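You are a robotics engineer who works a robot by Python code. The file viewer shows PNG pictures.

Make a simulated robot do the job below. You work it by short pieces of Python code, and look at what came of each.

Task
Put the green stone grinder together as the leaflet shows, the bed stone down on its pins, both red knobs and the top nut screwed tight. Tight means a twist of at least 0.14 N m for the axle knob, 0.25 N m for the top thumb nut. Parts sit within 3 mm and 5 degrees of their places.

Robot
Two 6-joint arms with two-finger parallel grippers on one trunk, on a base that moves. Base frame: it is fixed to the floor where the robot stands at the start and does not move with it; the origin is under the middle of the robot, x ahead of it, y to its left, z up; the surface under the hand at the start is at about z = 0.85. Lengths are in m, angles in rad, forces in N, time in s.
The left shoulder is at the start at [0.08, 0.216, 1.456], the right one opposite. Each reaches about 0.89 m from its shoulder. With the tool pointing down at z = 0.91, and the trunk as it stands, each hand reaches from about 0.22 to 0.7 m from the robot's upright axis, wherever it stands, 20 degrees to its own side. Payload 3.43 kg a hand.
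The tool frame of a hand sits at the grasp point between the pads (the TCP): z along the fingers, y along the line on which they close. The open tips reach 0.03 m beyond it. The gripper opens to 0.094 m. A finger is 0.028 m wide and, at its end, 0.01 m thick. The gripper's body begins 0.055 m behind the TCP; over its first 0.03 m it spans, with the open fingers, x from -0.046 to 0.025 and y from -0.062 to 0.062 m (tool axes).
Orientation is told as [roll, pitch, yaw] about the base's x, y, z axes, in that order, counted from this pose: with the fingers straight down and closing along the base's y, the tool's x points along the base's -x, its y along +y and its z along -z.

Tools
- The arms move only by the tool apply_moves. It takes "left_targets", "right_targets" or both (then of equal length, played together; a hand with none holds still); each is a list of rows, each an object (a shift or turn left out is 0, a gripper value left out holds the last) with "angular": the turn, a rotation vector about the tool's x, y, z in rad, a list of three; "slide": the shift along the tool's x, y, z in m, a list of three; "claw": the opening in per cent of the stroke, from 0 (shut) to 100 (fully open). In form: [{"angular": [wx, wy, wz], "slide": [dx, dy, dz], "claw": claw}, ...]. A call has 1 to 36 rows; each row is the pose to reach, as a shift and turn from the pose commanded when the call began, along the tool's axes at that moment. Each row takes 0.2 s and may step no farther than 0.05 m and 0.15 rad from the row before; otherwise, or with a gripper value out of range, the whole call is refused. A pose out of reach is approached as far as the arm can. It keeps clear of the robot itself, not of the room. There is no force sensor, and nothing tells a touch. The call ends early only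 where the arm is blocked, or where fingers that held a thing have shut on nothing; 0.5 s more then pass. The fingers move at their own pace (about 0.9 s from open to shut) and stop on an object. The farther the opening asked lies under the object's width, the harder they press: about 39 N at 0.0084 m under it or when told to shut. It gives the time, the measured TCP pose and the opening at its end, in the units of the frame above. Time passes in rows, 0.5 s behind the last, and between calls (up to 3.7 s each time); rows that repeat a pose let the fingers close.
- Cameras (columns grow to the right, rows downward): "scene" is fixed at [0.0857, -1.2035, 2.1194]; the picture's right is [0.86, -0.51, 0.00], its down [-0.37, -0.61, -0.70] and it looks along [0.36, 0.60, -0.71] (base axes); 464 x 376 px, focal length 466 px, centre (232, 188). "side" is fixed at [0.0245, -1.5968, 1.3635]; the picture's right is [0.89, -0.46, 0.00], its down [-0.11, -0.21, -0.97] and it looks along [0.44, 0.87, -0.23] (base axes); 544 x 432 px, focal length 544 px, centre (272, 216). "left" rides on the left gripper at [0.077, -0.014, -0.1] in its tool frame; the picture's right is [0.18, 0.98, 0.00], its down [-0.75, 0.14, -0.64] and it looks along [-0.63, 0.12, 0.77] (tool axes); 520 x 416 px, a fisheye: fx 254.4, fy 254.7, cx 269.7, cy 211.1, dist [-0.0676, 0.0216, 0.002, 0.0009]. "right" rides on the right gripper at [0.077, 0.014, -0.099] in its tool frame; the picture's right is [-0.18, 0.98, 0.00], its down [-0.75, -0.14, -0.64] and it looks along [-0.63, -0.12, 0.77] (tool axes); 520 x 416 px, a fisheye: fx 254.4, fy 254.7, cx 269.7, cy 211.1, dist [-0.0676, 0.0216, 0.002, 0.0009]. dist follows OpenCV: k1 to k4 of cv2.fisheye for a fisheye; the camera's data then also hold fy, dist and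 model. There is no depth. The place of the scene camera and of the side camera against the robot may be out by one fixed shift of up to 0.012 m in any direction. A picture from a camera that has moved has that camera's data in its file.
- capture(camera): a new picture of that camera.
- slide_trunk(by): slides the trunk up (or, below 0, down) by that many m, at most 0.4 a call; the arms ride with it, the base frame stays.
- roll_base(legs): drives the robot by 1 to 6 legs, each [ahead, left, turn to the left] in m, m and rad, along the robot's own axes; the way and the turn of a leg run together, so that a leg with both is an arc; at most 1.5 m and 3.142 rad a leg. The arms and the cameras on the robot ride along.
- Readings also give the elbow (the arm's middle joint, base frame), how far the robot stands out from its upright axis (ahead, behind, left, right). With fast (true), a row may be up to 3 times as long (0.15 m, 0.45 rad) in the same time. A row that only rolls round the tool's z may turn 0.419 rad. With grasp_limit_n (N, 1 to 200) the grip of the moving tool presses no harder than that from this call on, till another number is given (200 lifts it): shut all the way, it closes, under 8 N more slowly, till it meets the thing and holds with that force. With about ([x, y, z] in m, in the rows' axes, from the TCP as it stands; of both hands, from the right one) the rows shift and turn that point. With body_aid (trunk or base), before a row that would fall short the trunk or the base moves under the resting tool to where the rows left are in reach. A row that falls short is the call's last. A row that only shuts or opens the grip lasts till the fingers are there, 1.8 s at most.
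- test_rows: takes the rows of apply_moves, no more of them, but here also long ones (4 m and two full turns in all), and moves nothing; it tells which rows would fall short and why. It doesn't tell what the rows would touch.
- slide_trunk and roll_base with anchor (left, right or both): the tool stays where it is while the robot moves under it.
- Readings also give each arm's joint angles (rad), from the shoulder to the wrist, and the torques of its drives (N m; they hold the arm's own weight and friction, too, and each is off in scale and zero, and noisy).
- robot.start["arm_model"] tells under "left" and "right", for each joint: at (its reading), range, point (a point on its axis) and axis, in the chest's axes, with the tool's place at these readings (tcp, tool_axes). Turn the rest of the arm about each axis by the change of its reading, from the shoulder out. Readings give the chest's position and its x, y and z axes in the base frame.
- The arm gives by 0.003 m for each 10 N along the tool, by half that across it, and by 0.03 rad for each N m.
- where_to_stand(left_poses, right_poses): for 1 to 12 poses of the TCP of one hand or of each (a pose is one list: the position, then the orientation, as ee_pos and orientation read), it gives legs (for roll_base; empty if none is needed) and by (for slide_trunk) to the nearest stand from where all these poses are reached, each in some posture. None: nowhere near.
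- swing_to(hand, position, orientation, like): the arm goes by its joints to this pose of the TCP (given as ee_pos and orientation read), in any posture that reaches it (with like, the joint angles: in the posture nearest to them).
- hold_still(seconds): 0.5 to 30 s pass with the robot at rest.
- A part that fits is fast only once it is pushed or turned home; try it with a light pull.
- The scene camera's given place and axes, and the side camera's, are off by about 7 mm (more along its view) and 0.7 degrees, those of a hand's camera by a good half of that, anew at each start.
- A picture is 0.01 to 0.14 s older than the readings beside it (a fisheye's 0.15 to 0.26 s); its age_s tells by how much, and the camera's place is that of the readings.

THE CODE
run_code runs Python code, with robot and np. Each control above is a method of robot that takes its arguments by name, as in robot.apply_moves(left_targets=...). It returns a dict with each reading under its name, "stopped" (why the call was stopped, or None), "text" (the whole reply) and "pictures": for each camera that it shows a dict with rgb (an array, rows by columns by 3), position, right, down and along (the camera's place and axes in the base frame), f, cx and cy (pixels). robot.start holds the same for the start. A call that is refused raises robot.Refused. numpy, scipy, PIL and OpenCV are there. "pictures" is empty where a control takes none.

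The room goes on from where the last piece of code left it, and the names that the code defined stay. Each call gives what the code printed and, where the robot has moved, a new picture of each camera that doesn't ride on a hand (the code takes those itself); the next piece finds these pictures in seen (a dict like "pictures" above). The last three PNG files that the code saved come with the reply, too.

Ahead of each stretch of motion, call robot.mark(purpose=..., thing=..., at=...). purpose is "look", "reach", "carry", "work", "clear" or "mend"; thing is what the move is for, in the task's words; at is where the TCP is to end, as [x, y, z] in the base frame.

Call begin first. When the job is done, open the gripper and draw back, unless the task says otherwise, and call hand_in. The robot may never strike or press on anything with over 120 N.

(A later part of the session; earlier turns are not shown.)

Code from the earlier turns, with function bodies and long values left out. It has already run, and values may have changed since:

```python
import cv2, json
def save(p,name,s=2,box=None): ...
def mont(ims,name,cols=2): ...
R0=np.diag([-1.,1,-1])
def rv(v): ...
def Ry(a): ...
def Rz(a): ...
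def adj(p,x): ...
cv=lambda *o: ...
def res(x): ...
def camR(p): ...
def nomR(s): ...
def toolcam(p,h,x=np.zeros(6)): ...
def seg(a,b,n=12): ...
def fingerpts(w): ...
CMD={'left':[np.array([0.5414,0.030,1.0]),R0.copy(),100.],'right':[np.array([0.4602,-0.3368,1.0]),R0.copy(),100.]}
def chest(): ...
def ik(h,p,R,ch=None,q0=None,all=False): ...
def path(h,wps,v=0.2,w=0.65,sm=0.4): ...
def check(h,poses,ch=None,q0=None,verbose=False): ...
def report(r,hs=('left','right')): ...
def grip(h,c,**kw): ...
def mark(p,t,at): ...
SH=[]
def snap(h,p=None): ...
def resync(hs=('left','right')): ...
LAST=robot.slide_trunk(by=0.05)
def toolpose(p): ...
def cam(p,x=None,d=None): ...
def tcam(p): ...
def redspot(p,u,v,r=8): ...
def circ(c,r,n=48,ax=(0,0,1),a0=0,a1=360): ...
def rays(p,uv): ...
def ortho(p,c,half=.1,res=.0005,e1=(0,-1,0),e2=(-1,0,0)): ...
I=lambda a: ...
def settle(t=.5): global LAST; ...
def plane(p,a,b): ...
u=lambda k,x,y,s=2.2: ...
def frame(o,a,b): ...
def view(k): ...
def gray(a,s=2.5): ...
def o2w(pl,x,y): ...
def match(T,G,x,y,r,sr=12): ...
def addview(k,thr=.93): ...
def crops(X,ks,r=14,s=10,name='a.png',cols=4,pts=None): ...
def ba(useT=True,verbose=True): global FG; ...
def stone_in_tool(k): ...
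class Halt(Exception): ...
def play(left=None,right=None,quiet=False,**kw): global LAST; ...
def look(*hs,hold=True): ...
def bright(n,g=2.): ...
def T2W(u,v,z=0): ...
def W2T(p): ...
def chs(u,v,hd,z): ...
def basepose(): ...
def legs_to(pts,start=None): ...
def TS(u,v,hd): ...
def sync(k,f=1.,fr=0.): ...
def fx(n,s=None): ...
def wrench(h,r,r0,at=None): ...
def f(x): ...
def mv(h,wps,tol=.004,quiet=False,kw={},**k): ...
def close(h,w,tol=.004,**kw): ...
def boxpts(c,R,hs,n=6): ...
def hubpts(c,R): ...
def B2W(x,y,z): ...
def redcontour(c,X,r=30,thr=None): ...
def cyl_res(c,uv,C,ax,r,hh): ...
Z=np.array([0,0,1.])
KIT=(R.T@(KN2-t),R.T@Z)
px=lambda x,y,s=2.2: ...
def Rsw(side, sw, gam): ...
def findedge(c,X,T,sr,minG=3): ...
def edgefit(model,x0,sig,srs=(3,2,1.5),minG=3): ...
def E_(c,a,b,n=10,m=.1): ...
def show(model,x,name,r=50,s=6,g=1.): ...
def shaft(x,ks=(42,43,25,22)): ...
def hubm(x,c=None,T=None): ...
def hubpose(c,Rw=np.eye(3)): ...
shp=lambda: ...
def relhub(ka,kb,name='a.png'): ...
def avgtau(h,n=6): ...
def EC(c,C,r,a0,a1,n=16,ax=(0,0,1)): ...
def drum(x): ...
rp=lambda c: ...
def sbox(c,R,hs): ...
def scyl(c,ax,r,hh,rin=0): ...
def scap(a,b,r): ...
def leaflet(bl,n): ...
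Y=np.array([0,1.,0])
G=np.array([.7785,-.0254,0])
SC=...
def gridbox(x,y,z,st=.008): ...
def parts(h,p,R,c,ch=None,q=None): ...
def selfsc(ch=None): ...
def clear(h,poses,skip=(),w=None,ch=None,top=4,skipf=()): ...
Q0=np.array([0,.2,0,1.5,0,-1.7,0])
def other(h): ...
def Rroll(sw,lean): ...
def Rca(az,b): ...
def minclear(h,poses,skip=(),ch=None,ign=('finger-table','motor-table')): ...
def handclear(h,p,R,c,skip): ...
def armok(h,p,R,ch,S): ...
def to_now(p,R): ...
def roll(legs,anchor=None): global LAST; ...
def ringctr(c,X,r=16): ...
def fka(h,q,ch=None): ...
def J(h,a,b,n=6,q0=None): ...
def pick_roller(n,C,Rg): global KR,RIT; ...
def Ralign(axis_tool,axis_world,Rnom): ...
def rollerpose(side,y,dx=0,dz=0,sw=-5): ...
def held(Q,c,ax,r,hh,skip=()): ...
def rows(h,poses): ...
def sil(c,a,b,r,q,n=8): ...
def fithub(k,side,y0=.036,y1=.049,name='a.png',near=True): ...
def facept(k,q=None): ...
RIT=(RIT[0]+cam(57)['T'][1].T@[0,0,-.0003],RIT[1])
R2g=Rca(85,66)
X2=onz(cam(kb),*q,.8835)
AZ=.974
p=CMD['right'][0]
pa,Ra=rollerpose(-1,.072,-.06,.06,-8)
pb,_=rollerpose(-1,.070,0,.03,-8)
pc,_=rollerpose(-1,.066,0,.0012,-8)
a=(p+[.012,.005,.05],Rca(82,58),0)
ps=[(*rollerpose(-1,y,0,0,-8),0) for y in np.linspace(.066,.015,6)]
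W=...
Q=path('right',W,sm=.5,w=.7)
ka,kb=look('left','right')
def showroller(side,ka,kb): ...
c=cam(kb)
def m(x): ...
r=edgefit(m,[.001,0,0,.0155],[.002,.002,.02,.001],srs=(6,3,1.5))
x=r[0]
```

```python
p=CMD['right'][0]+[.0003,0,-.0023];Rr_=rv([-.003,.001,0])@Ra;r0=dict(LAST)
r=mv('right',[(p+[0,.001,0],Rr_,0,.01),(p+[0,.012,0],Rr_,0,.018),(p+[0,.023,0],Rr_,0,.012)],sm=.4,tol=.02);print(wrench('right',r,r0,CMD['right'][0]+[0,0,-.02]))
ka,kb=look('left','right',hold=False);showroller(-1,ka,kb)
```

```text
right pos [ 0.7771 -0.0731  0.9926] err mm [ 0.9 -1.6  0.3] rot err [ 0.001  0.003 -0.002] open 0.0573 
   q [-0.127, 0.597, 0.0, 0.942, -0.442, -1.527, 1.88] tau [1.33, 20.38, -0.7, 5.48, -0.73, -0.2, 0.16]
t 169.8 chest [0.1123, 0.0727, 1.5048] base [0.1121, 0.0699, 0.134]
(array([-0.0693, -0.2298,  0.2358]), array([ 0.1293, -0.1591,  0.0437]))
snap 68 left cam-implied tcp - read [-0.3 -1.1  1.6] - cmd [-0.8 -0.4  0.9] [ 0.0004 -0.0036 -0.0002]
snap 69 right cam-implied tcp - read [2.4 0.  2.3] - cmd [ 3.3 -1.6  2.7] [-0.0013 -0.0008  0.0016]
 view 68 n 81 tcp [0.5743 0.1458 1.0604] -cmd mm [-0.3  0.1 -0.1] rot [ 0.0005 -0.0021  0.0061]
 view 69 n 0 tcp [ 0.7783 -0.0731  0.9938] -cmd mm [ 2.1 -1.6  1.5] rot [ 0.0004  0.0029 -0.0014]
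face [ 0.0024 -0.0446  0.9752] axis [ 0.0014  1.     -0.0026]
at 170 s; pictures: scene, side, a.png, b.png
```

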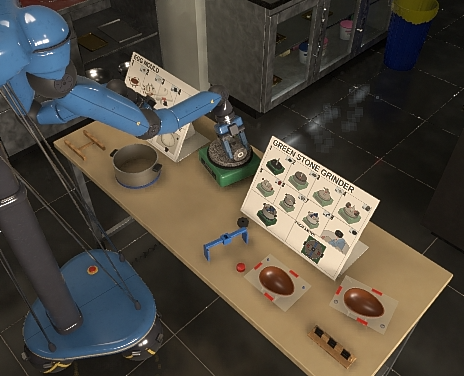

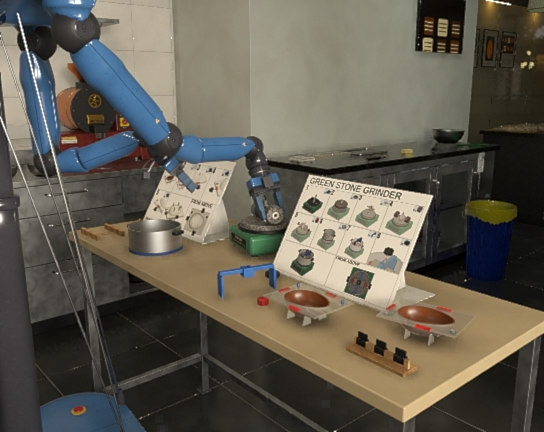

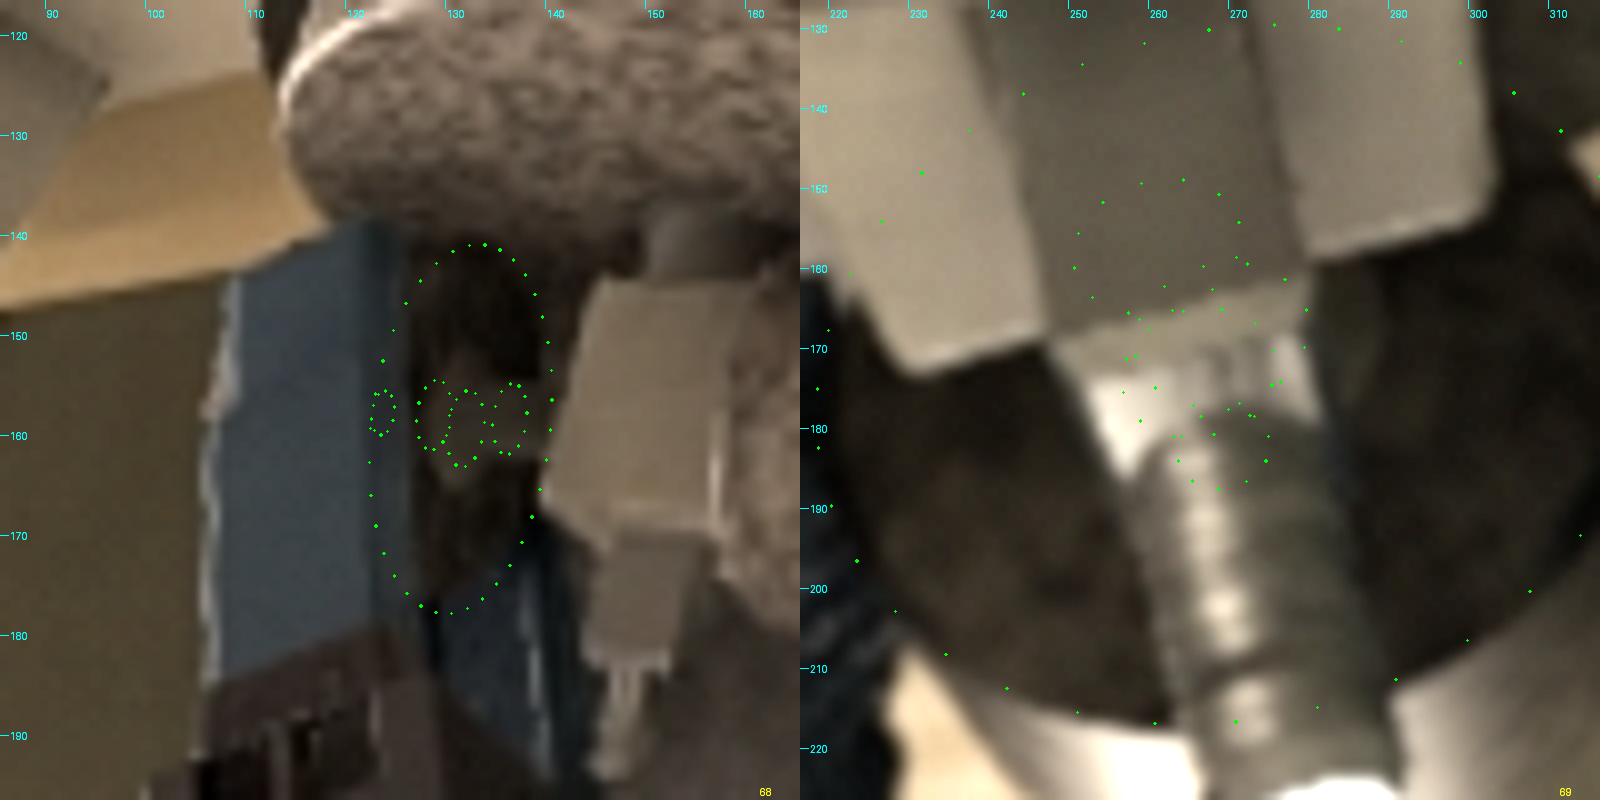

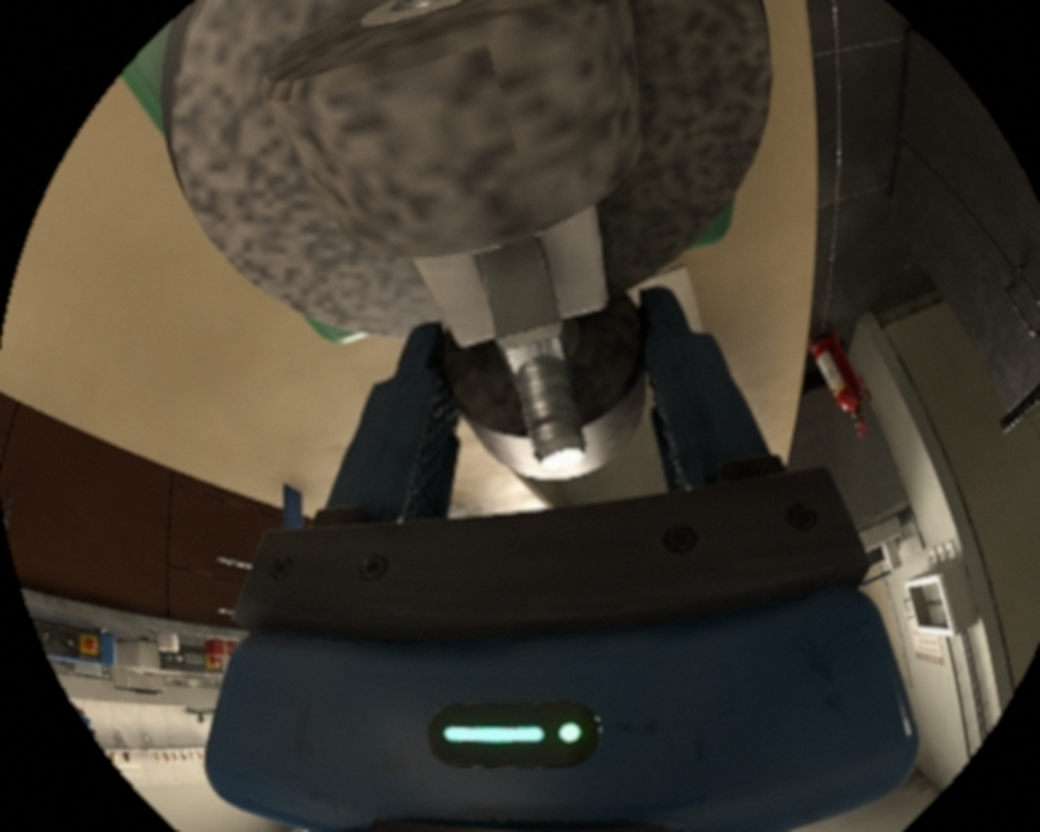

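```python
p=CMD['right'][0].copy();r0=dict(LAST)
r=mv('right',[(p+[0,.024,0],Rr_,0,.03),(p+[0,.0300,0],Rr_,0,.012)],sm=.4,tol=.02);print(wrench('right',r,r0,CMD['right'][0]+[0,0,-.02]))
kb=look('right',hold=False);print(facept(kb)[1]-G)
SC['rollerR']=scyl(G+[0,-.0325,.974],Y,.029,.0167);SC.pop('other')
def kpose(side,sw,gam,y=.058,w=.034):
    R=Rsw(side,sw,gam);return (G+[0,side*y,AZ]-R@[.0167,0,.023],R,w)
for side,h,gam in((1,'left',4),(-1,'right',8)):
    for sw in(-100,-90,-80,-70,-50,-20,0,30,45):
        ps=kpose(side,sw,gam);p2=kpose(side,sw,gam,.05);D=parts(h,*ps,None,Q0);D2=parts(h,*p2,None,Q0)
        o=sorted((min(f(D[pn][0]).min(),f(D2[pn][0]).min())-D[pn][1],pn,sn) for pn in('body','motor','cyl','ball','finger','cam','brk') for sn,f in SC.items() if not(pn=='finger' and sn.startswith(('roller','axle'))))[:3]
        print(h,sw,[(round(d*1e3),a,b) for d,a,b in o])
for st in((-.16,.9,-15),(-.16,.95,-10),(-.158,1.0,-10),(-.167,1.0,-15),(-.152,1.05,-5)):
  for z in(1.505,1.42,1.36):
    ch=chs(*st,z);o=[]
    for side,h,gam in((1,'left',4),(-1,'right',8)):
        ok=[sw for sw in range(-100,60,5) if max(m for q,m in ik(h,*kpose(side,sw,gam)[:2],ch,all=True) if q[5]<0)>.03];o.append((min(ok),max(ok),len(ok)))
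        o.append(np.round([q for q,m in ik(h,*kpose(side,-80,gam)[:2],ch,all=True) if q[5]<0][0],2).tolist())
    print(st,z,o)
```

```text
right pos [ 0.7767 -0.0448  0.9924] err mm [ 0.5 -3.3  0.1] rot err [-0.004  0.004 -0.003] open 0.0573 
   q [-0.178, 0.63, 0.0, 0.876, -0.445, -1.525, 1.939] tau [-1.71, 21.47, -0.31, 6.24, 0.2, -0.08, 0.17]
t 171.7 chest [0.1117, 0.0705, 1.5053] base [0.1121, 0.0698, 0.134]
(array([ 2.4398, -4.8958, -2.271 ]), array([-0.0995,  0.2434, -0.0913]))
snap 70 right cam-implied tcp - read [ 1.   1.  -1.3] - cmd [ 1.5 -2.3 -1.1] [ 0.0009  0.0002 -0.0006]
 view 70 n 0 tcp [ 0.7772 -0.0443  0.9918] -cmd mm [ 1.  -2.8 -0.5] rot [-0.0035  0.0037 -0.0035]
[ 0.0012 -0.0159  0.9732]
left -100 [(-23, 'body', 'base'), (-8, 'finger', 'stone'), (-7, 'ball', 'handle')]
left -90 [(-9, 'body', 'base'), (-4, 'finger', 'stone'), (2, 'body', 'plate')]
left -80 [(1, 'finger', 'stone'), (5, 'body', 'base'), (11, 'body', 'plate')]
left -70 [(1, 'finger', 'stone'), (17, 'motor', 'el'), (18, 'finger', 'plate')]
left -50 [(3, 'finger', 'stone'), (19, 'finger', 'plate'), (22, 'motor', 'el')]
left -20 [(12, 'finger', 'stone'), (28, 'motor', 'el'), (28, 'finger', 'plate')]
left 0 [(20, 'finger', 'stone'), (32, 'motor', 'el'), (37, 'finger', 'hub')]
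left 30 [(8, 'finger', 'stone'), (25, 'finger', 'plate'), (33, 'finger', 'base')]
left 45 [(4, 'finger', 'stone'), (20, 'finger', 'plate'), (28, 'finger', 'base')]
right -100 [(-23, 'body', 'base'), (-8, 'finger', 'stone'), (-1, 'body', 'plate')]
right -90 [(-9, 'body', 'base'), (-4, 'finger', 'stone'), (5, 'body', 'plate')]
right -80 [(0, 'finger', 'stone'), (5, 'body', 'base'), (14, 'body', 'plate')]
right -70 [(0, 'finger', 'stone'), (17, 'finger', 'plate'), (20, 'body', 'base')]
right -50 [(2, 'finger', 'stone'), (18, 'finger', 'plate'), (26, 'finger', 'base')]
right -20 [(10, 'finger', 'stone'), (26, 'finger', 'plate'), (34, 'finger', 'base')]
right 0 [(18, 'finger', 'stone'), (35, 'finger', 'plate'), (36, 'finger', 'hub')]
right 30 [(6, 'finger', 'stone'), (23, 'finger', 'plate'), (31, 'finger', 'base')]
right 45 [(2, 'finger', 'stone'), (19, 'finger', 'plate'), (27, 'finger', 'base')]
(-0.16, 0.9, -15) 1.505 [(-75, 25, 21), [-0.03, -0.18, 0.0, 1.45, 2.98, -0.13, -1.4], (-100, 15, 23), [-0.69, 0.07, 0.0, 1.18, -1.77, -0.54, -2.79]]
(-0.16, 0.9, -15) 1.42 [(-85, -5, 17), [-0.03, -0.24, 0.0, 1.78, 0.14, -0.15, 1.44], (-100, 25, 25), [-0.69, 0.0, 0.0, 1.54, -1.28, -0.55, 2.93]]
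(-0.16, 0.9, -15) 1.36 [(-90, -15, 16), [-0.03, -0.25, 0.0, 1.98, 0.06, -0.33, 1.52], (-100, 0, 19), [-0.69, -0.01, 0.0, 1.74, -1.02, -0.63, 2.62]]
(-0.16, 0.95, -10) 1.505 [(-90, 15, 22), [-0.29, -0.07, 0.0, 1.35, -2.23, -0.19, -2.44], (-100, 20, 24), [-0.48, -0.04, 0.0, 1.31, -1.83, -0.41, -2.76]]
(-0.16, 0.95, -10) 1.42 [(-100, 5, 21), [-0.29, -0.14, 0.0, 1.69, -0.78, -0.22, 2.37], (-100, 30, 23), [-0.48, -0.1, 0.0, 1.65, -1.19, -0.43, 2.83]]
(-0.16, 0.95, -10) 1.36 [(-100, -10, 19), [-0.29, -0.14, 0.0, 1.88, -0.43, -0.38, 2.01], (-100, -10, 18), [-0.48, -0.11, 0.0, 1.85, -0.88, -0.53, 2.48]]
(-0.158, 1.0, -10) 1.505 [(-100, 15, 23), [-0.43, -0.0, 0.0, 1.27, -1.95, -0.31, -2.68], (-100, 20, 24), [-0.32, -0.07, 0.0, 1.35, -2.01, -0.27, -2.62]]
(-0.158, 1.0, -10) 1.42 [(-100, 20, 24), [-0.43, -0.07, 0.0, 1.62, -1.07, -0.33, 2.68], (-100, 5, 21), [-0.32, -0.14, 0.0, 1.69, -1.01, -0.29, 2.63]]
(-0.158, 1.0, -10) 1.36 [(-100, -10, 18), [-0.43, -0.08, 0.0, 1.82, -0.71, -0.45, 2.3], (-100, -10, 19), [-0.32, -0.15, 0.0, 1.88, -0.64, -0.42, 2.24]]
(-0.167, 1.0, -15) 1.505 [(-100, 15, 23), [-0.33, -0.04, 0.0, 1.31, -1.96, -0.3, -2.68], (-100, 15, 23), [-0.41, 0.01, 0.0, 1.26, -2.04, -0.27, -2.59]]
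(-0.167, 1.0, -15) 1.42 [(-100, 25, 23), [-0.33, -0.11, 0.0, 1.66, -1.05, -0.32, 2.66], (-100, 20, 24), [-0.41, -0.06, 0.0, 1.61, -1.0, -0.29, 2.62]]
(-0.167, 1.0, -15) 1.36 [(-100, -10, 18), [-0.33, -0.11, 0.0, 1.85, -0.69, -0.44, 2.27], (-100, -5, 20), [-0.41, -0.07, 0.0, 1.81, -0.63, -0.42, 2.23]]
(-0.152, 1.05, -5) 1.505 [(-95, 5, 20), [-0.63, 0.14, 0.0, 1.11, -1.89, -0.42, -2.71], (-80, 25, 22), [-0.05, -0.15, 0.0, 1.43, -2.65, -0.14, -2.02]]
(-0.152, 1.05, -5) 1.42 [(-100, 15, 23), [-0.63, 0.06, 0.0, 1.48, -1.22, -0.43, 2.84], (-90, 0, 18), [-0.05, -0.22, 0.0, 1.76, -0.43, -0.16, 2.03]]
(-0.152, 1.05, -5) 1.36 [(-100, 15, 23), [-0.63, 0.05, 0.0, 1.68, -0.89, -0.52, 2.48], (-95, -15, 17), [-0.05, -0.23, 0.0, 1.96, -0.2, -0.34, 1.8]]
at 172 s; pictures: scene, side
```

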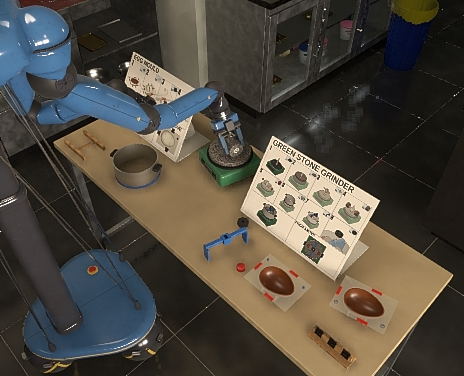

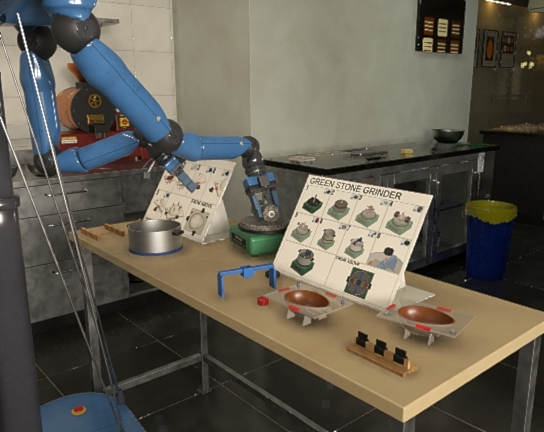

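```python
p=CMD['right'][0]+[0,-.0018,0]
mark('clear','roller stone',(.56,-.19,1.06))
play(right=[(p,CMD['right'][1],80)],quiet=True);assert LAST['right_opening']>.07
other('right')
a=(p+[-.003,.006,.088],CMD['right'][1],85);b=(np.array([.56,-.19,1.06]),Rz(-20)@Ry(-35)@R0,55)
W=[a]+J('right',a,b,5);W=W[:1]+[(w[0]+[0,0,d],w[1],w[2]) for w,d in zip(W[1:],(.012,.012,.008,.004,0))]
Q=path('right',W,sm=.5,w=.7);print(check('right',Q),len(Q),clear('right',Q,top=6))
mv('right',W,sm=.5,w=.7)
mark('carry','red knob',kpose(1,20,4)[0])
lg=legs_to([TS(-.163,1.0,-12)]);print(lg);roll(lg)
def trunk(by):
    global LAST
    z0=LAST['chest position'][2];LAST=robot.slide_trunk(by=by);settle()
    for h in CMD: CMD[h][0]=CMD[h][0]+[0,0,LAST['chest position'][2]-z0]
    report(LAST)
trunk(-.06)
ka,kb=look('left','right',hold=False);save(SH[ka],'a.png',2);save(SH[kb],'b.png',2)
```

```text
(np.float64(0.211), np.float64(0.17), array([ 0.2156, -0.3235,  0.    ,  2.2579, -0.157 , -1.3429,  0.2571])) 14 finger-rollerR 8@0, finger-stone 17@0, finger-hub 20@0, body-stud 22@0, finger-rollerL 24@0, elbow-rodC 26@13
right pos [ 0.5608 -0.1891  1.0612] err mm [0.8 0.9 1.2] rot err [-0.001  0.    -0.001] open 0.0513 
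   q [0.211, -0.321, 0.0, 2.257, -0.162, -1.346, 0.262] tau [1.58, 3.91, -0.61, 5.54, -0.19, 0.4, 0.21]
t 176.1 chest [0.1125, 0.0719, 1.5049] base [0.1122, 0.0699, 0.134]
[[0.0575, -0.1155, -0.0998]]
None []
left pos [ 0.6474 -0.011   1.06  ] err mm [ 2.   0.9 -1. ] rot err [ 0.    -0.003  0.006] open 0.0272 
   q [-0.588, -0.094, 0.0, 2.021, -0.237, -1.267, 0.346] tau [-0.07, 8.92, -0.58, 9.74, -0.69, 0.49, -0.14]
right pos [ 0.5997 -0.344   1.0599] err mm [ 1.4  0.7 -0.6] rot err [-0.002  0.001 -0.003] open 0.0513 
   q [0.211, -0.319, 0.0, 2.257, -0.162, -1.346, 0.264] tau [1.55, 3.48, -0.88, 5.52, -0.02, 0.49, 0.11]
t 178.5 chest [0.1783, -0.0407, 1.5054] base [0.1775, -0.0381, 0.037]
table frame [-0.1644  0.9988  1.5054]
left pos [ 0.6462 -0.0096  1.0008] err mm [ 0.8  2.3 -1.1] rot err [-0.001 -0.002  0.004] open 0.0272 
   q [-0.588, -0.094, 0.0, 2.021, -0.236, -1.267, 0.344] tau [0.45, 8.26, -0.65, 9.96, -0.57, 0.57, -0.21]
right pos [ 0.5993 -0.3431  1.0004] err mm [ 1.   1.6 -1. ] rot err [-0.002  0.001 -0.003] open 0.0513 
   q [0.211, -0.319, 0.0, 2.257, -0.162, -1.346, 0.264] tau [1.01, 3.88, -0.46, 5.56, -0.17, 0.46, 0.12]
t 180.3 chest [0.1782, -0.0383, 1.4463] base [0.1775, -0.0381, 0.037]
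snap 71 left cam-implied tcp - read [-0.3 -1.1  1.2] - cmd [0.5 1.3 0.1] [0.0023 0.0007 0.0031]
snap 72 right cam-implied tcp - read [ 0.4 -0.   1.6] - cmd [1.4 1.6 0.6] [-0.0002 -0.0018 -0.0006]
 view 71 n 63 tcp [ 0.6466 -0.0104  1.0008] -cmd mm [ 1.2  1.6 -1. ] rot [ 0.0002 -0.0018  0.0057]
 view 72 n 22 tcp [ 0.5999 -0.343   1.0004] -cmd mm [ 1.5  1.7 -1. ] rot [-0.0015  0.0001 -0.0032]
at 180 s; pictures: scene, side, a.png, b.png
```

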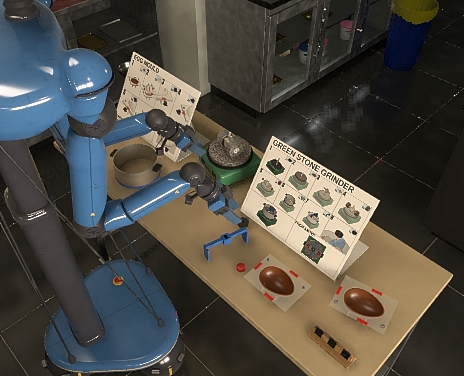

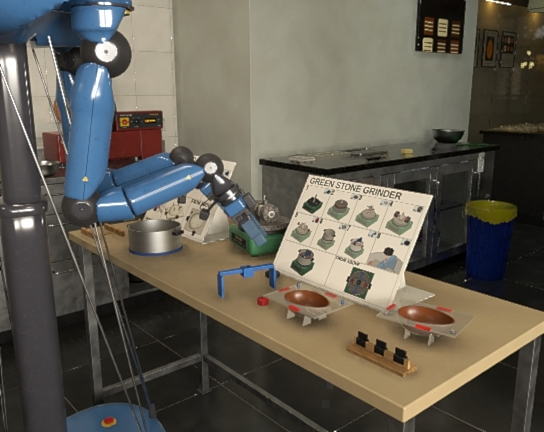

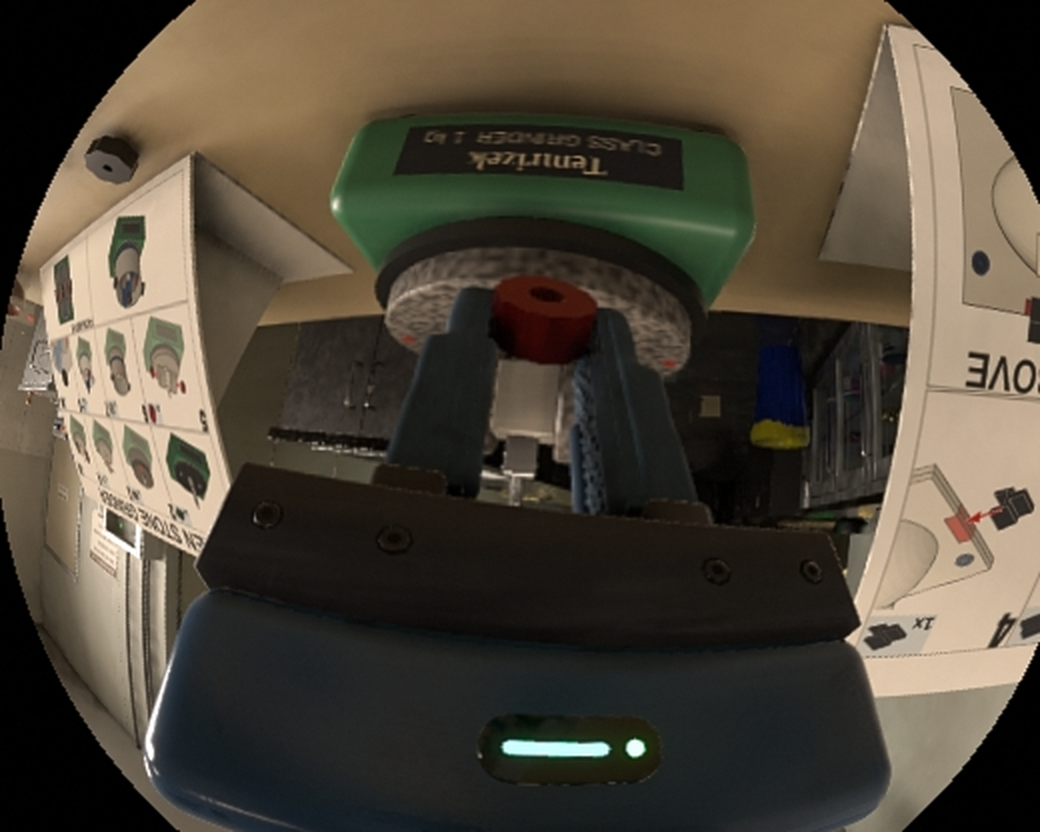

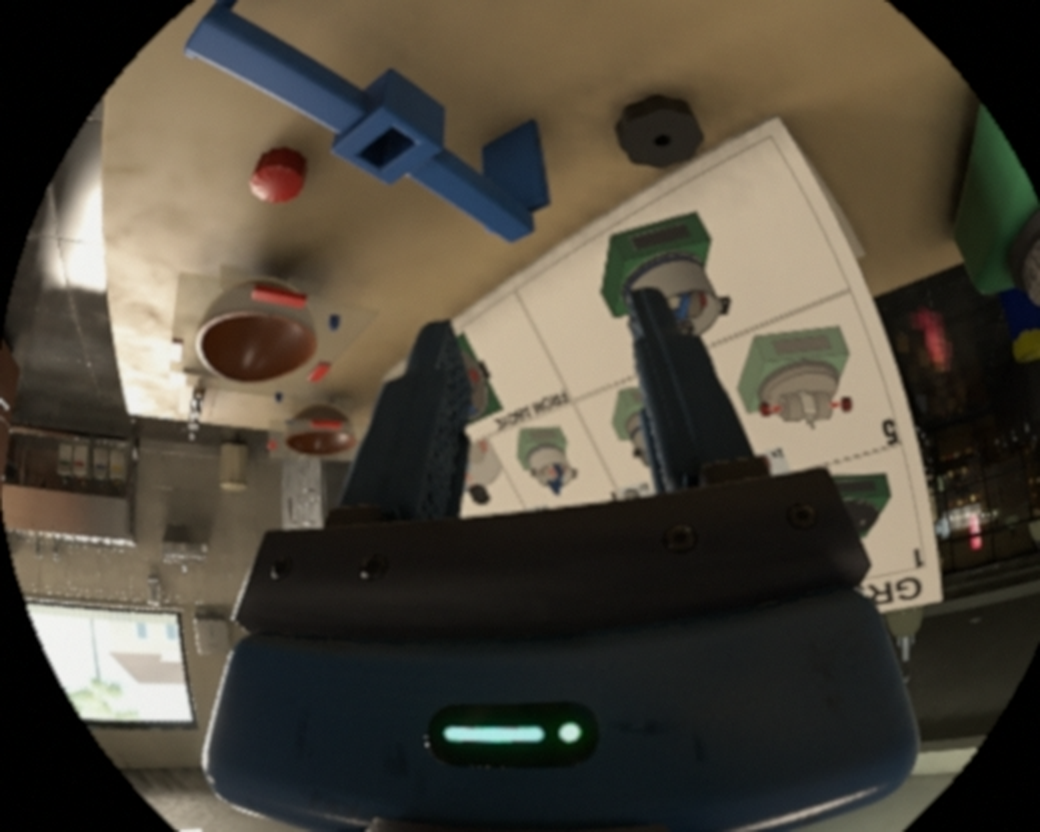

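```python
sync(71,.8,.5);sync(72,.8,.5);other('left')
tc=tcam(71);ax=-KIT[1];F0=KIT[0]+ax*.007
def kmodel(c,F0,ax):
    def m(x):
        F=F0+x[:3];return [EC(c,F,x[3],100,260,14,ax),EC(c,F,x[4],-60,60,14,ax),EC(c,F,x[4],120,240,14,ax),EC(c,F-ax*x[5],x[4],125,235,14,ax)]
    return m
for k in(71,42,41):
    m=kmodel(tcam(k),F0,ax);r=edgefit(m,[0,.0008,0,.0047,.0137,.013],[.0005,.001,.0012,.001,.001,.002],srs=(3,2,1.5));print(r,F0+r[0][:3])
show(m,r[0],'a.png',35,12,1.4)
KF=F0+r[0][:3];KA=ax
AX0=np.array([.7793,-.0254,.974])
def kp(side,sw,y,F=None,A=None,d=(0,0)):
    F=KF if F is None else F;A=KA if A is None else A
    R=Ry(sw)@Ralign(A,-side*Y,Rsw(side,0,1));return AX0+[d[0],side*y,d[1]]-R@F,R
for sw in(25,22,20,-60,-70,-75): print(sw,ik('left',*kp(1,sw,.055),None,np.array([-.3,.3,0,1.3,-.5,-1,2.2])),ik('left',*kp(1,sw,.066,d=(0,.02)))[1],clear('left',[(*kp(1,sw,.055),0)],w=.034,skipf=('rollerL','axle')))
```

```text
(array([0.0004, 0.0009, 0.0009, 0.0046, 0.014 , 0.0137]), array([0.0005, 0.0002, 0.0011, 0.0002, 0.0002, 0.0002]), 0.3, [14, 14, 14, 13]) [0.0171 0.0001 0.0244]
(array([0.0004, 0.0009, 0.0009, 0.0046, 0.0141, 0.0137]), array([0.0005, 0.0002, 0.0011, 0.0002, 0.0002, 0.0002]), 0.26, [14, 14, 10, 14]) [0.0171 0.0001 0.0244]
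(array([0.0005, 0.0009, 0.0011, 0.0053, 0.0143, 0.0139]), array([0.0006, 0.0002, 0.0013, 0.0002, 0.0002, 0.0002]), 0.3, [11, 14, 6, 14]) [0.0172 0.0001 0.0245]
25 (array([-0.2219,  1.0733,  0.    ,  0.2177,  0.1487, -1.7073,  1.7572]), np.float64(-0.030322981288853357)) 0.01600799658208807 finger-stone 12@0, finger-plate 28@0, finger-base 36@0, finger-hub 42@0
22 (array([-0.2252,  0.9529,  0.    ,  0.4762,  0.1431, -1.7923,  1.7752]), np.float64(0.028407270753967317)) 0.07483959151965425 finger-stone 13@0, finger-plate 29@0, finger-base 37@0, finger-hub 42@0
20 (array([-0.2274,  0.8871,  0.    ,  0.6167,  0.1389, -1.8318,  1.784 ]), np.float64(0.0675239109878395)) 0.08278026911800684 finger-stone 14@0, finger-plate 29@0, finger-base 37@0, finger-hub 42@0
-60 (array([-0.3758, -0.0119,  0.    ,  1.7126, -0.3509, -0.6974,  2.0123]), np.float64(0.8530529398497027)) 0.7826070937898837 finger-stone 3@0, upper-rodA 17@0, finger-plate 19@0, elbow-rodA 21@0
-70 (array([-0.3924, -0.0515,  0.    ,  1.6427, -0.6266, -0.4598,  2.2665]), np.float64(0.7354667711637104)) 0.8459680543866672 finger-stone 2@0, upper-rodA 15@0, finger-plate 18@0, motor-el 19@0
-75 (array([-0.3987, -0.0604,  0.    ,  1.5923, -0.892 , -0.3613,  2.5221]), np.float64(0.4799053290809083)) 0.666335348515958 finger-stone 2@0, body-base 13@0, upper-rodA 15@0, motor-el 17@0
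at 180 s; pictures: a.png
```

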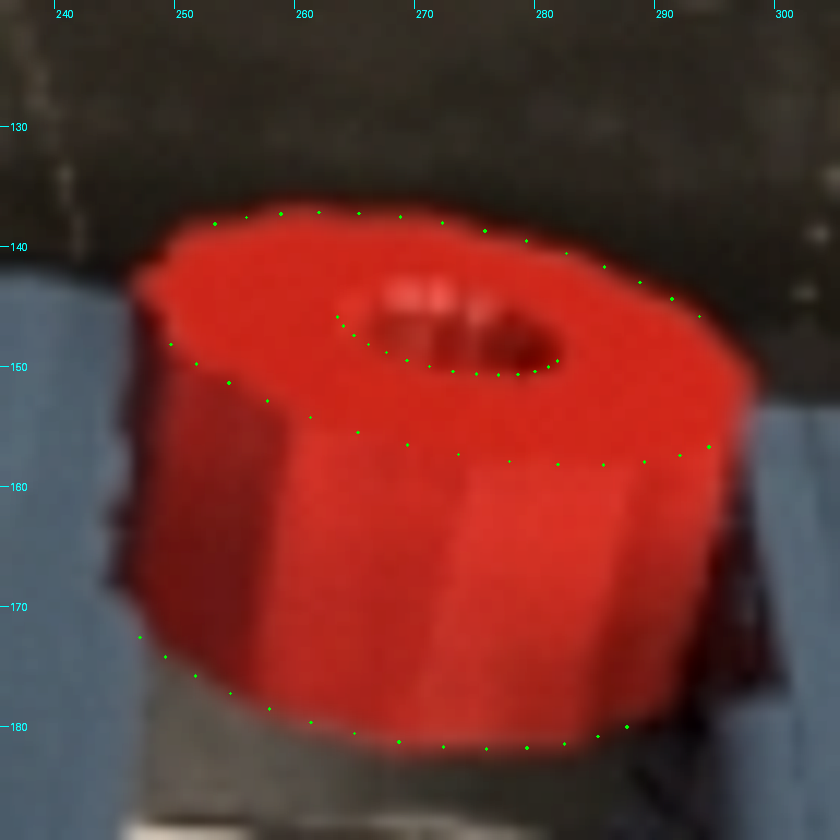

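```python
pa,Ra=kp(1,-35,.074,d=(-.035,.04));pb,_=kp(1,-35,.074)
W=J('left',CMD['left'],(pa,Ra,0),5)+[(pb,Ra,0,.08)]
Q=path('left',W,sm=.5,w=.7);print(check('left',Q),len(Q),clear('left',Q,w=.028,top=6),held(Q,KF-KA*.007,KA,.014,.007))
mv('left',W,sm=.5,w=.7);ka=look('left');save(SH[ka],'b.png',2)
def showknob(k,side,name='a.png',F=None,A=None):
    F=KF if F is None else F;A=KA if A is None else A
    t,R=cam(k)['T'];Fw=t+R@F;print('face',np.round((Fw-AX0)*1e3,1),'axis',R@A)
    pts=np.vstack([circ(Fw,.0046,12,R@A),circ(AX0+side*Y*.0605,.0033,10,Y),circ(AX0+side*Y*.0485,.029,60,Y),circ(AX0+side*Y*.0165,.029,60,Y)])
    crops(AX0+side*Y*.055,[k],r=70,s=7,name=name,cols=1,pts=pts);bright(name,1.4)
showknob(ka,1)
```

```text
(np.float64(0.548), np.float64(0.11), array([-0.2781,  0.1702,  0.    ,  1.7217, -0.0713, -1.2815,  1.7852])) 19 motor-el 8@18, finger-stone 11@18, upper-rodA 14@3, elbow-rodA 14@0, finger-axle 17@16, finger-rollerL 21@11 axle 12@16, stone 16@18, rollerL 19@11, plate 32@18, base 40@18
left pos [0.7664 0.0674 0.9913] err mm [ 0.3 -0.1 -1.8] rot err [ 0.002 -0.005  0.004] open 0.0272 
   q [-0.279, 0.166, 0.0, 1.726, -0.077, -1.276, 1.789] tau [0.16, 13.15, -0.83, 10.39, -0.38, 0.48, -0.2]
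t 184.6 chest [0.1781, -0.0384, 1.4463] base [0.1775, -0.0381, 0.037]
snap 73 left cam-implied tcp - read [-0.7  0.3  1.6] - cmd [-0.3  0.2 -0.6] [ 0.0007 -0.0009  0.0004]
 view 73 n 0 tcp [0.7662 0.0675 0.9917] -cmd mm [ 0.   0.  -1.4] rot [ 0.0029 -0.0055  0.0029]
face [ 0.2 74.1 -1.4] axis [ 0.0029 -1.     -0.0029]
at 185 s; pictures: scene, side, b.png, a.png
```

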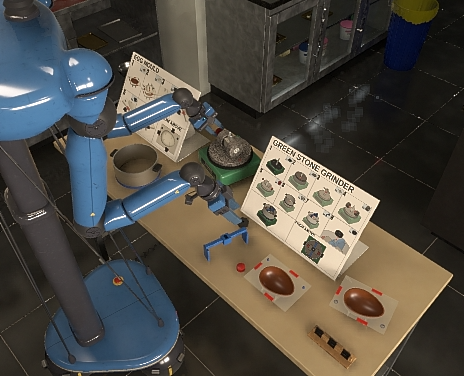

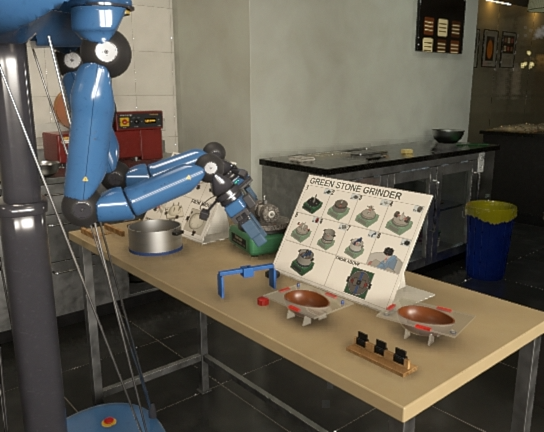

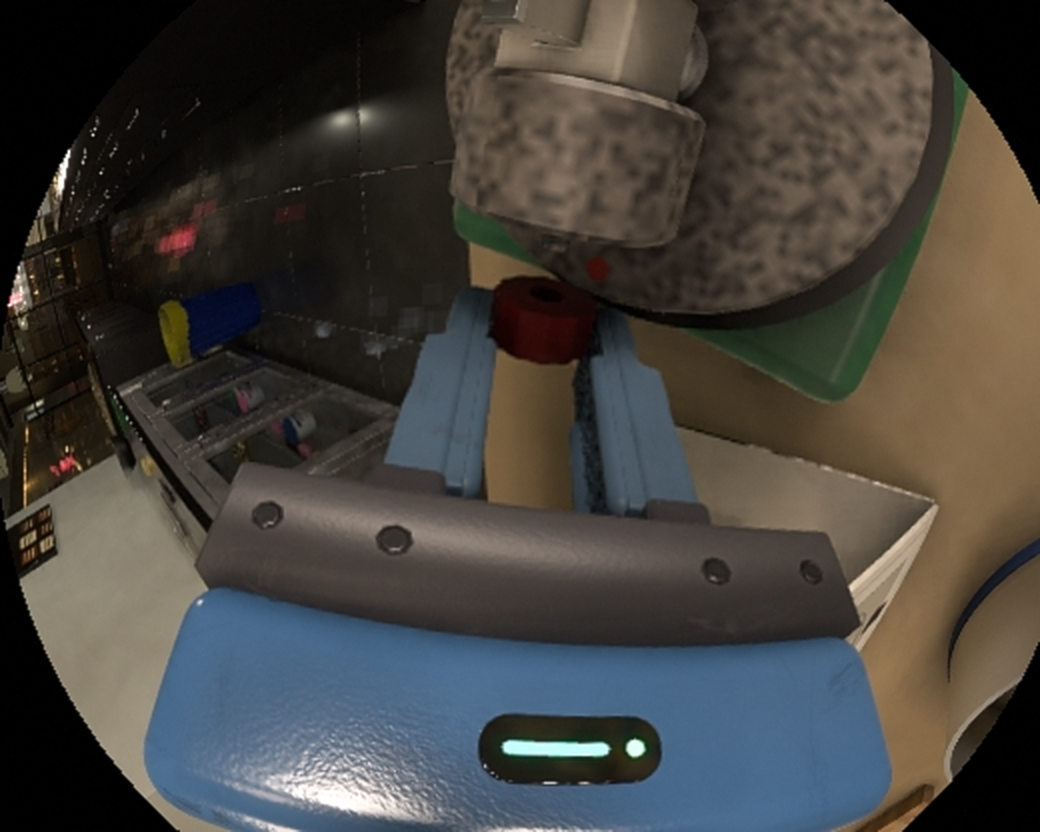

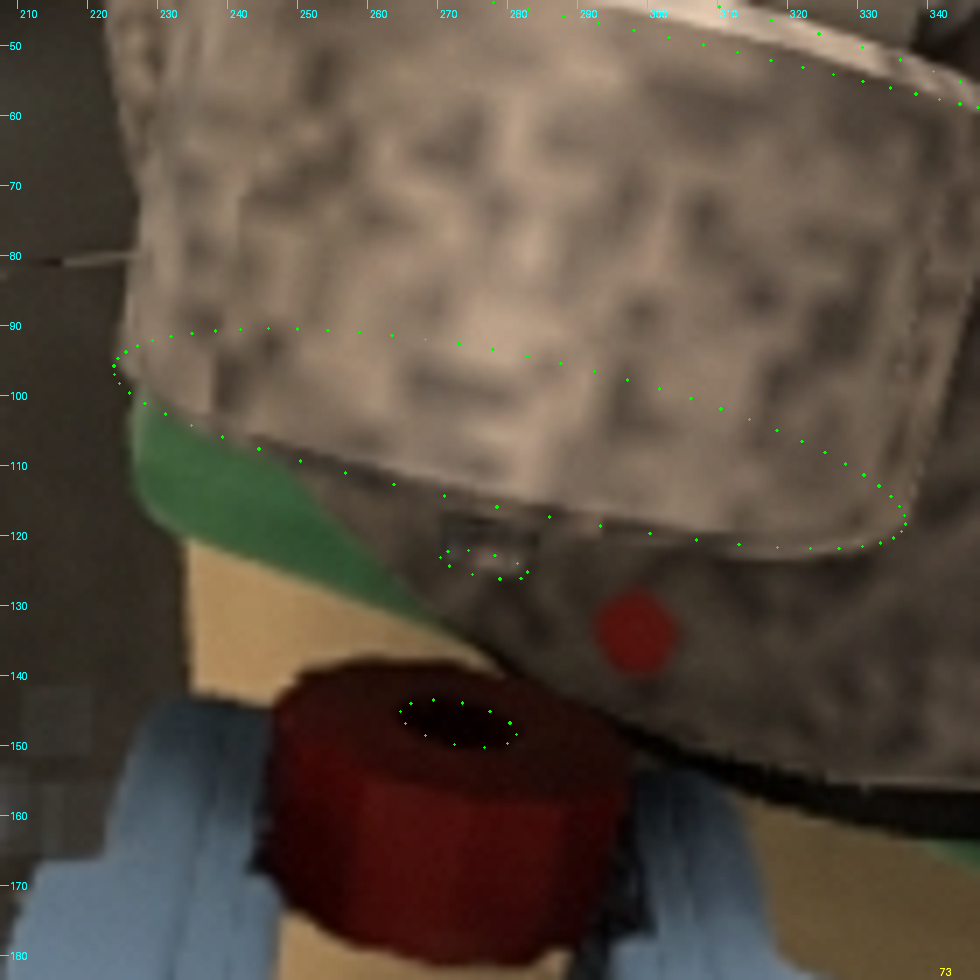

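```python
def arc(side,s0,s1,y0,y1,c0,c1=None,d=(0,0),step=8.2):
    n=int(np.ceil(abs(s1-s0)/step))+1;wt=np.r_[.5,np.ones(n-2),.5] if n>2 else np.ones(n);f=np.cumsum(wt)/wt.sum();c1=c0 if c1 is None else c1
    return [(*kp(side,s0+(s1-s0)*t,y0+(y1-y0)*t,d=d),c0+(c1-c0)*t) for t in f]
Q=arc(1,-35,20,.074,.063,0,d=(0,.0003));print(check('left',Q),clear('left',Q,w=.028))
play(left=Q);ka=look('left');showknob(ka,1);rfree=dict(LAST)
```

```text
(np.float64(0.075), np.float64(0.25), array([-0.2144,  0.8765,  0.    ,  0.6384,  0.135 , -1.8446,  1.7724])) finger-axle 9@7, motor-el 10@0, finger-stone 12@0, finger-rollerL 17@7
left pos [0.7872 0.0568 0.9956] err mm [-0.2  0.3 -0.5] rot err [ 0.003 -0.001  0.002] open 0.0272 
   q [-0.215, 0.871, 0.0, 0.653, 0.133, -1.852, 1.777] tau [0.01, 23.81, -0.86, 9.04, -0.18, -0.55, -0.17]
t 187.1 chest [0.1784, -0.0384, 1.4463] base [0.1775, -0.0381, 0.037]
snap 74 left cam-implied tcp - read [0.5 0.2 0.2] - cmd [ 0.4  0.2 -0.6] [ 0.0005 -0.0019 -0.0003]
 view 74 n 0 tcp [0.7876 0.0566 0.9954] -cmd mm [ 0.2  0.1 -0.7] rot [ 0.0036 -0.0017  0.0021]
face [ 0.2 63.2 -0.4] axis [ 0.0021 -1.     -0.0036]
at 188 s; pictures: scene, side, a.png
```

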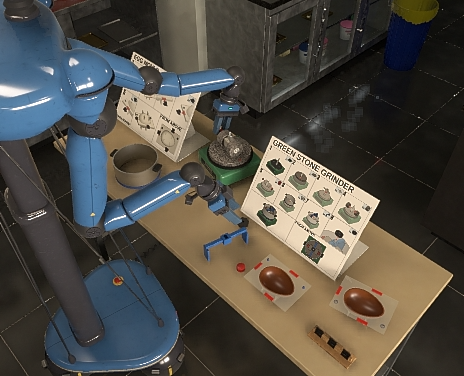

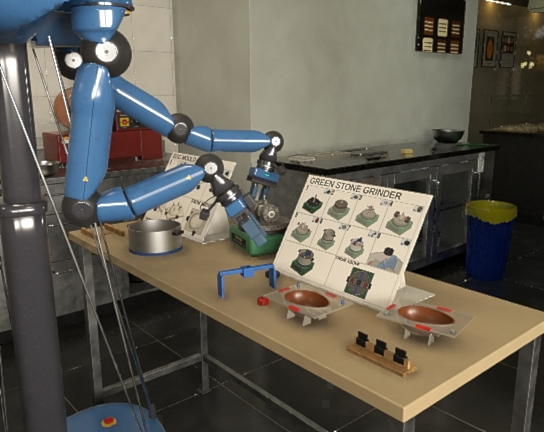

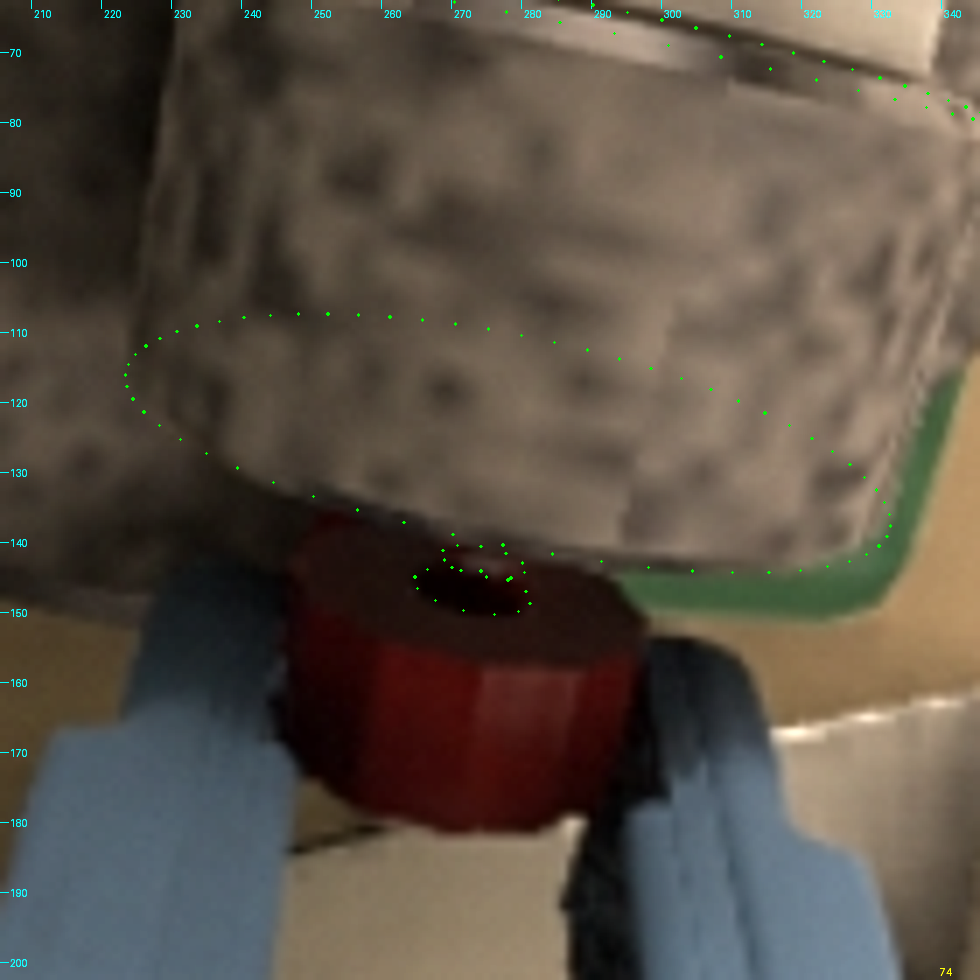

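```python
mark('work','red knob',kp(1,-70,.05)[0])
def handy(k,kref,side):
    # axial shift of the hand (m, outward +) between two pictures at one swing, from the roller's texture
    sw=SH[kref].get('sw',0);n=Ry(sw)@Z;e1=Ry(sw)@[1,0,0];out=[]
    for j in(kref,k):
        c=dict(cam(kref));c['rgb']=SH[j]['rgb'];out.append(gray(ortho(c,AX0+side*Y*.032+n*.0282,(.016,.024),.0002,e1,side*Y),1.5))
    T=out[0][80:161,40:121];m=cv2.matchTemplate(out[1],T,cv2.TM_CCOEFF_NORMED);j,i=np.unravel_index(m.argmax(),m.shape)
    return round(-(j-80)*.2,1),round(-(i-40)*.2,1),round(float(m.max()),2)
SH[74]['sw']=20
for y in(.057,):
    r=mv('left',[(*kp(1,20,y,d=(0,.0005)),0,.008)],sm=.4,tol=.02);ka=look('left');print(wrench('left',LAST,rfree,AX0+[0,.058,0]),handy(ka,74,1));showknob(ka,1)
```

```text
left pos [0.7876 0.0528 0.9955] err mm [ 0.2  2.3 -0.8] rot err [ 0.003 -0.001  0.002] open 0.0272 
   q [-0.223, 0.873, 0.0, 0.646, 0.134, -1.845, 1.785] tau [-1.69, 23.42, -0.52, 8.13, 0.25, -0.36, -0.13]
t 189.3 chest [0.1782, -0.0382, 1.4463] base [0.1775, -0.0381, 0.037]
snap 75 left cam-implied tcp - read [-1.3 -0.4  0.1] - cmd [-1.2  1.8 -0.6] [ 0.0017 -0.0026  0.0021]
 view 75 n 0 tcp [0.7869 0.0525 0.9956] -cmd mm [-0.6  2.  -0.7] rot [ 0.0032 -0.001   0.0022]
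(array([-1.446 ,  2.7491,  1.7727]), array([-0.077 , -0.4422,  0.1272])) (np.float64(-4.8), np.float64(0.0), 1.0)
face [-0.5 59.1 -0.2] axis [ 0.0022 -1.     -0.0032]
at 190 s; pictures: scene, side, a.png
```

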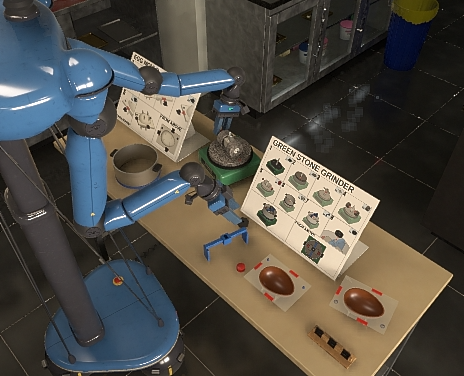

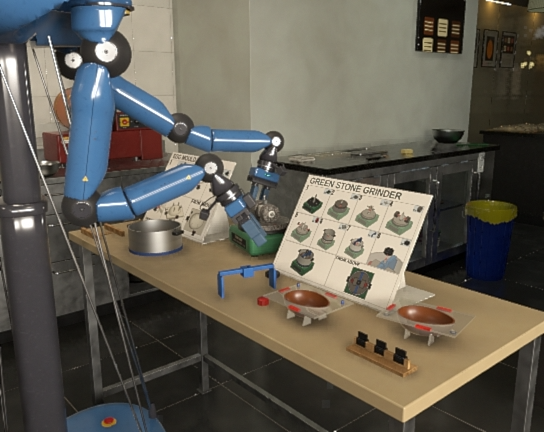

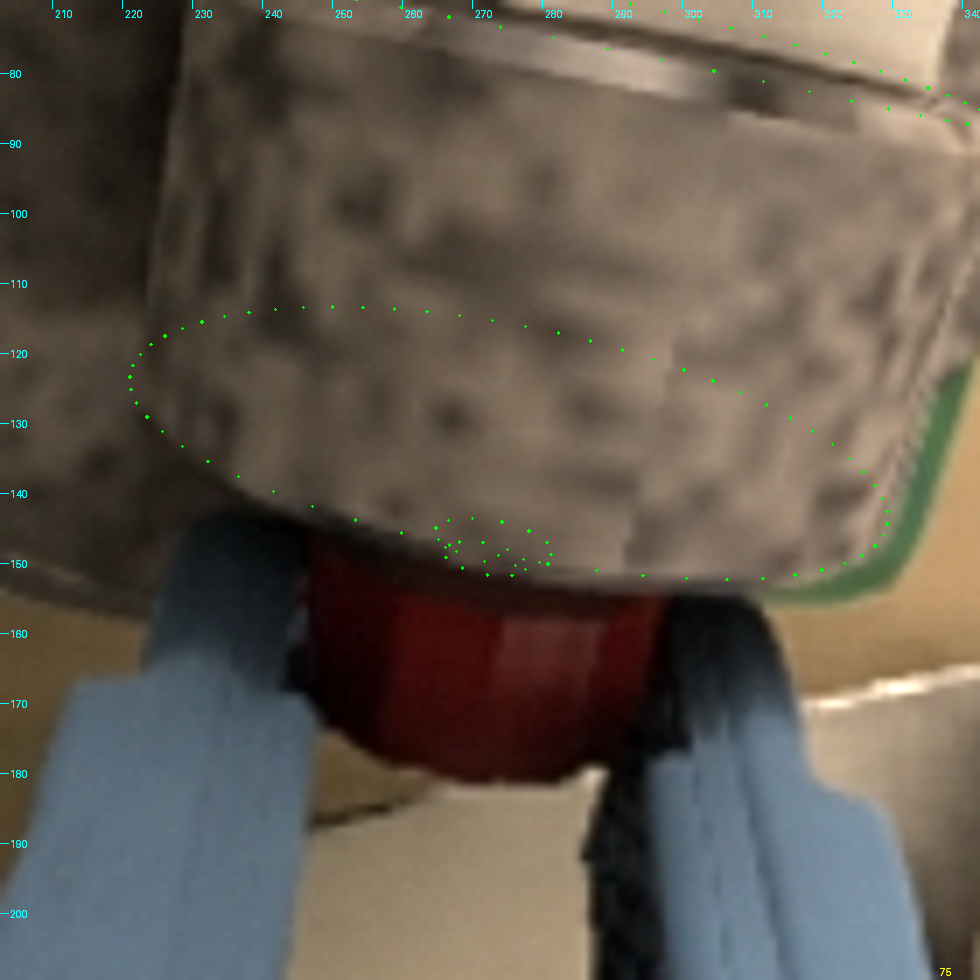

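```python
import inspect
print(list(SC))
a=robot.capture(camera='left')['pictures']['left']['rgb'];b=robot.capture(camera='scene')['pictures']['scene']['rgb'];c=robot.capture(camera='side')['pictures']['side']['rgb'];d=robot.capture(camera='right')['pictures']['right']['rgb']
from PIL import Image
Image.fromarray(np.hstack([cv2.resize(a,None,fx=2,fy=2,interpolation=cv2.INTER_CUBIC),cv2.resize(d,None,fx=2,fy=2,interpolation=cv2.INTER_CUBIC)])).save('a.png')
Image.fromarray(cv2.resize(b,None,fx=3,fy=3,interpolation=cv2.INTER_CUBIC)).save('b.png')
Image.fromarray(cv2.resize(c,None,fx=3,fy=3,interpolation=cv2.INTER_CUBIC)).save('c.png')
```

```text
['table', 'gl', 'glfoot', 'glrib0', 'glrib1', 'el', 'elfoot', 'elrib0', 'elrib1', 'base', 'plate', 'stone', 'hub', 'shaft', 'stud', 'axle', 'drum', 'handle', 'scraper', 'nut', 'knob1', 'mould', 'rollerL', 'rollerR', 'other']
at 190 s; pictures: b.png, c.png
```

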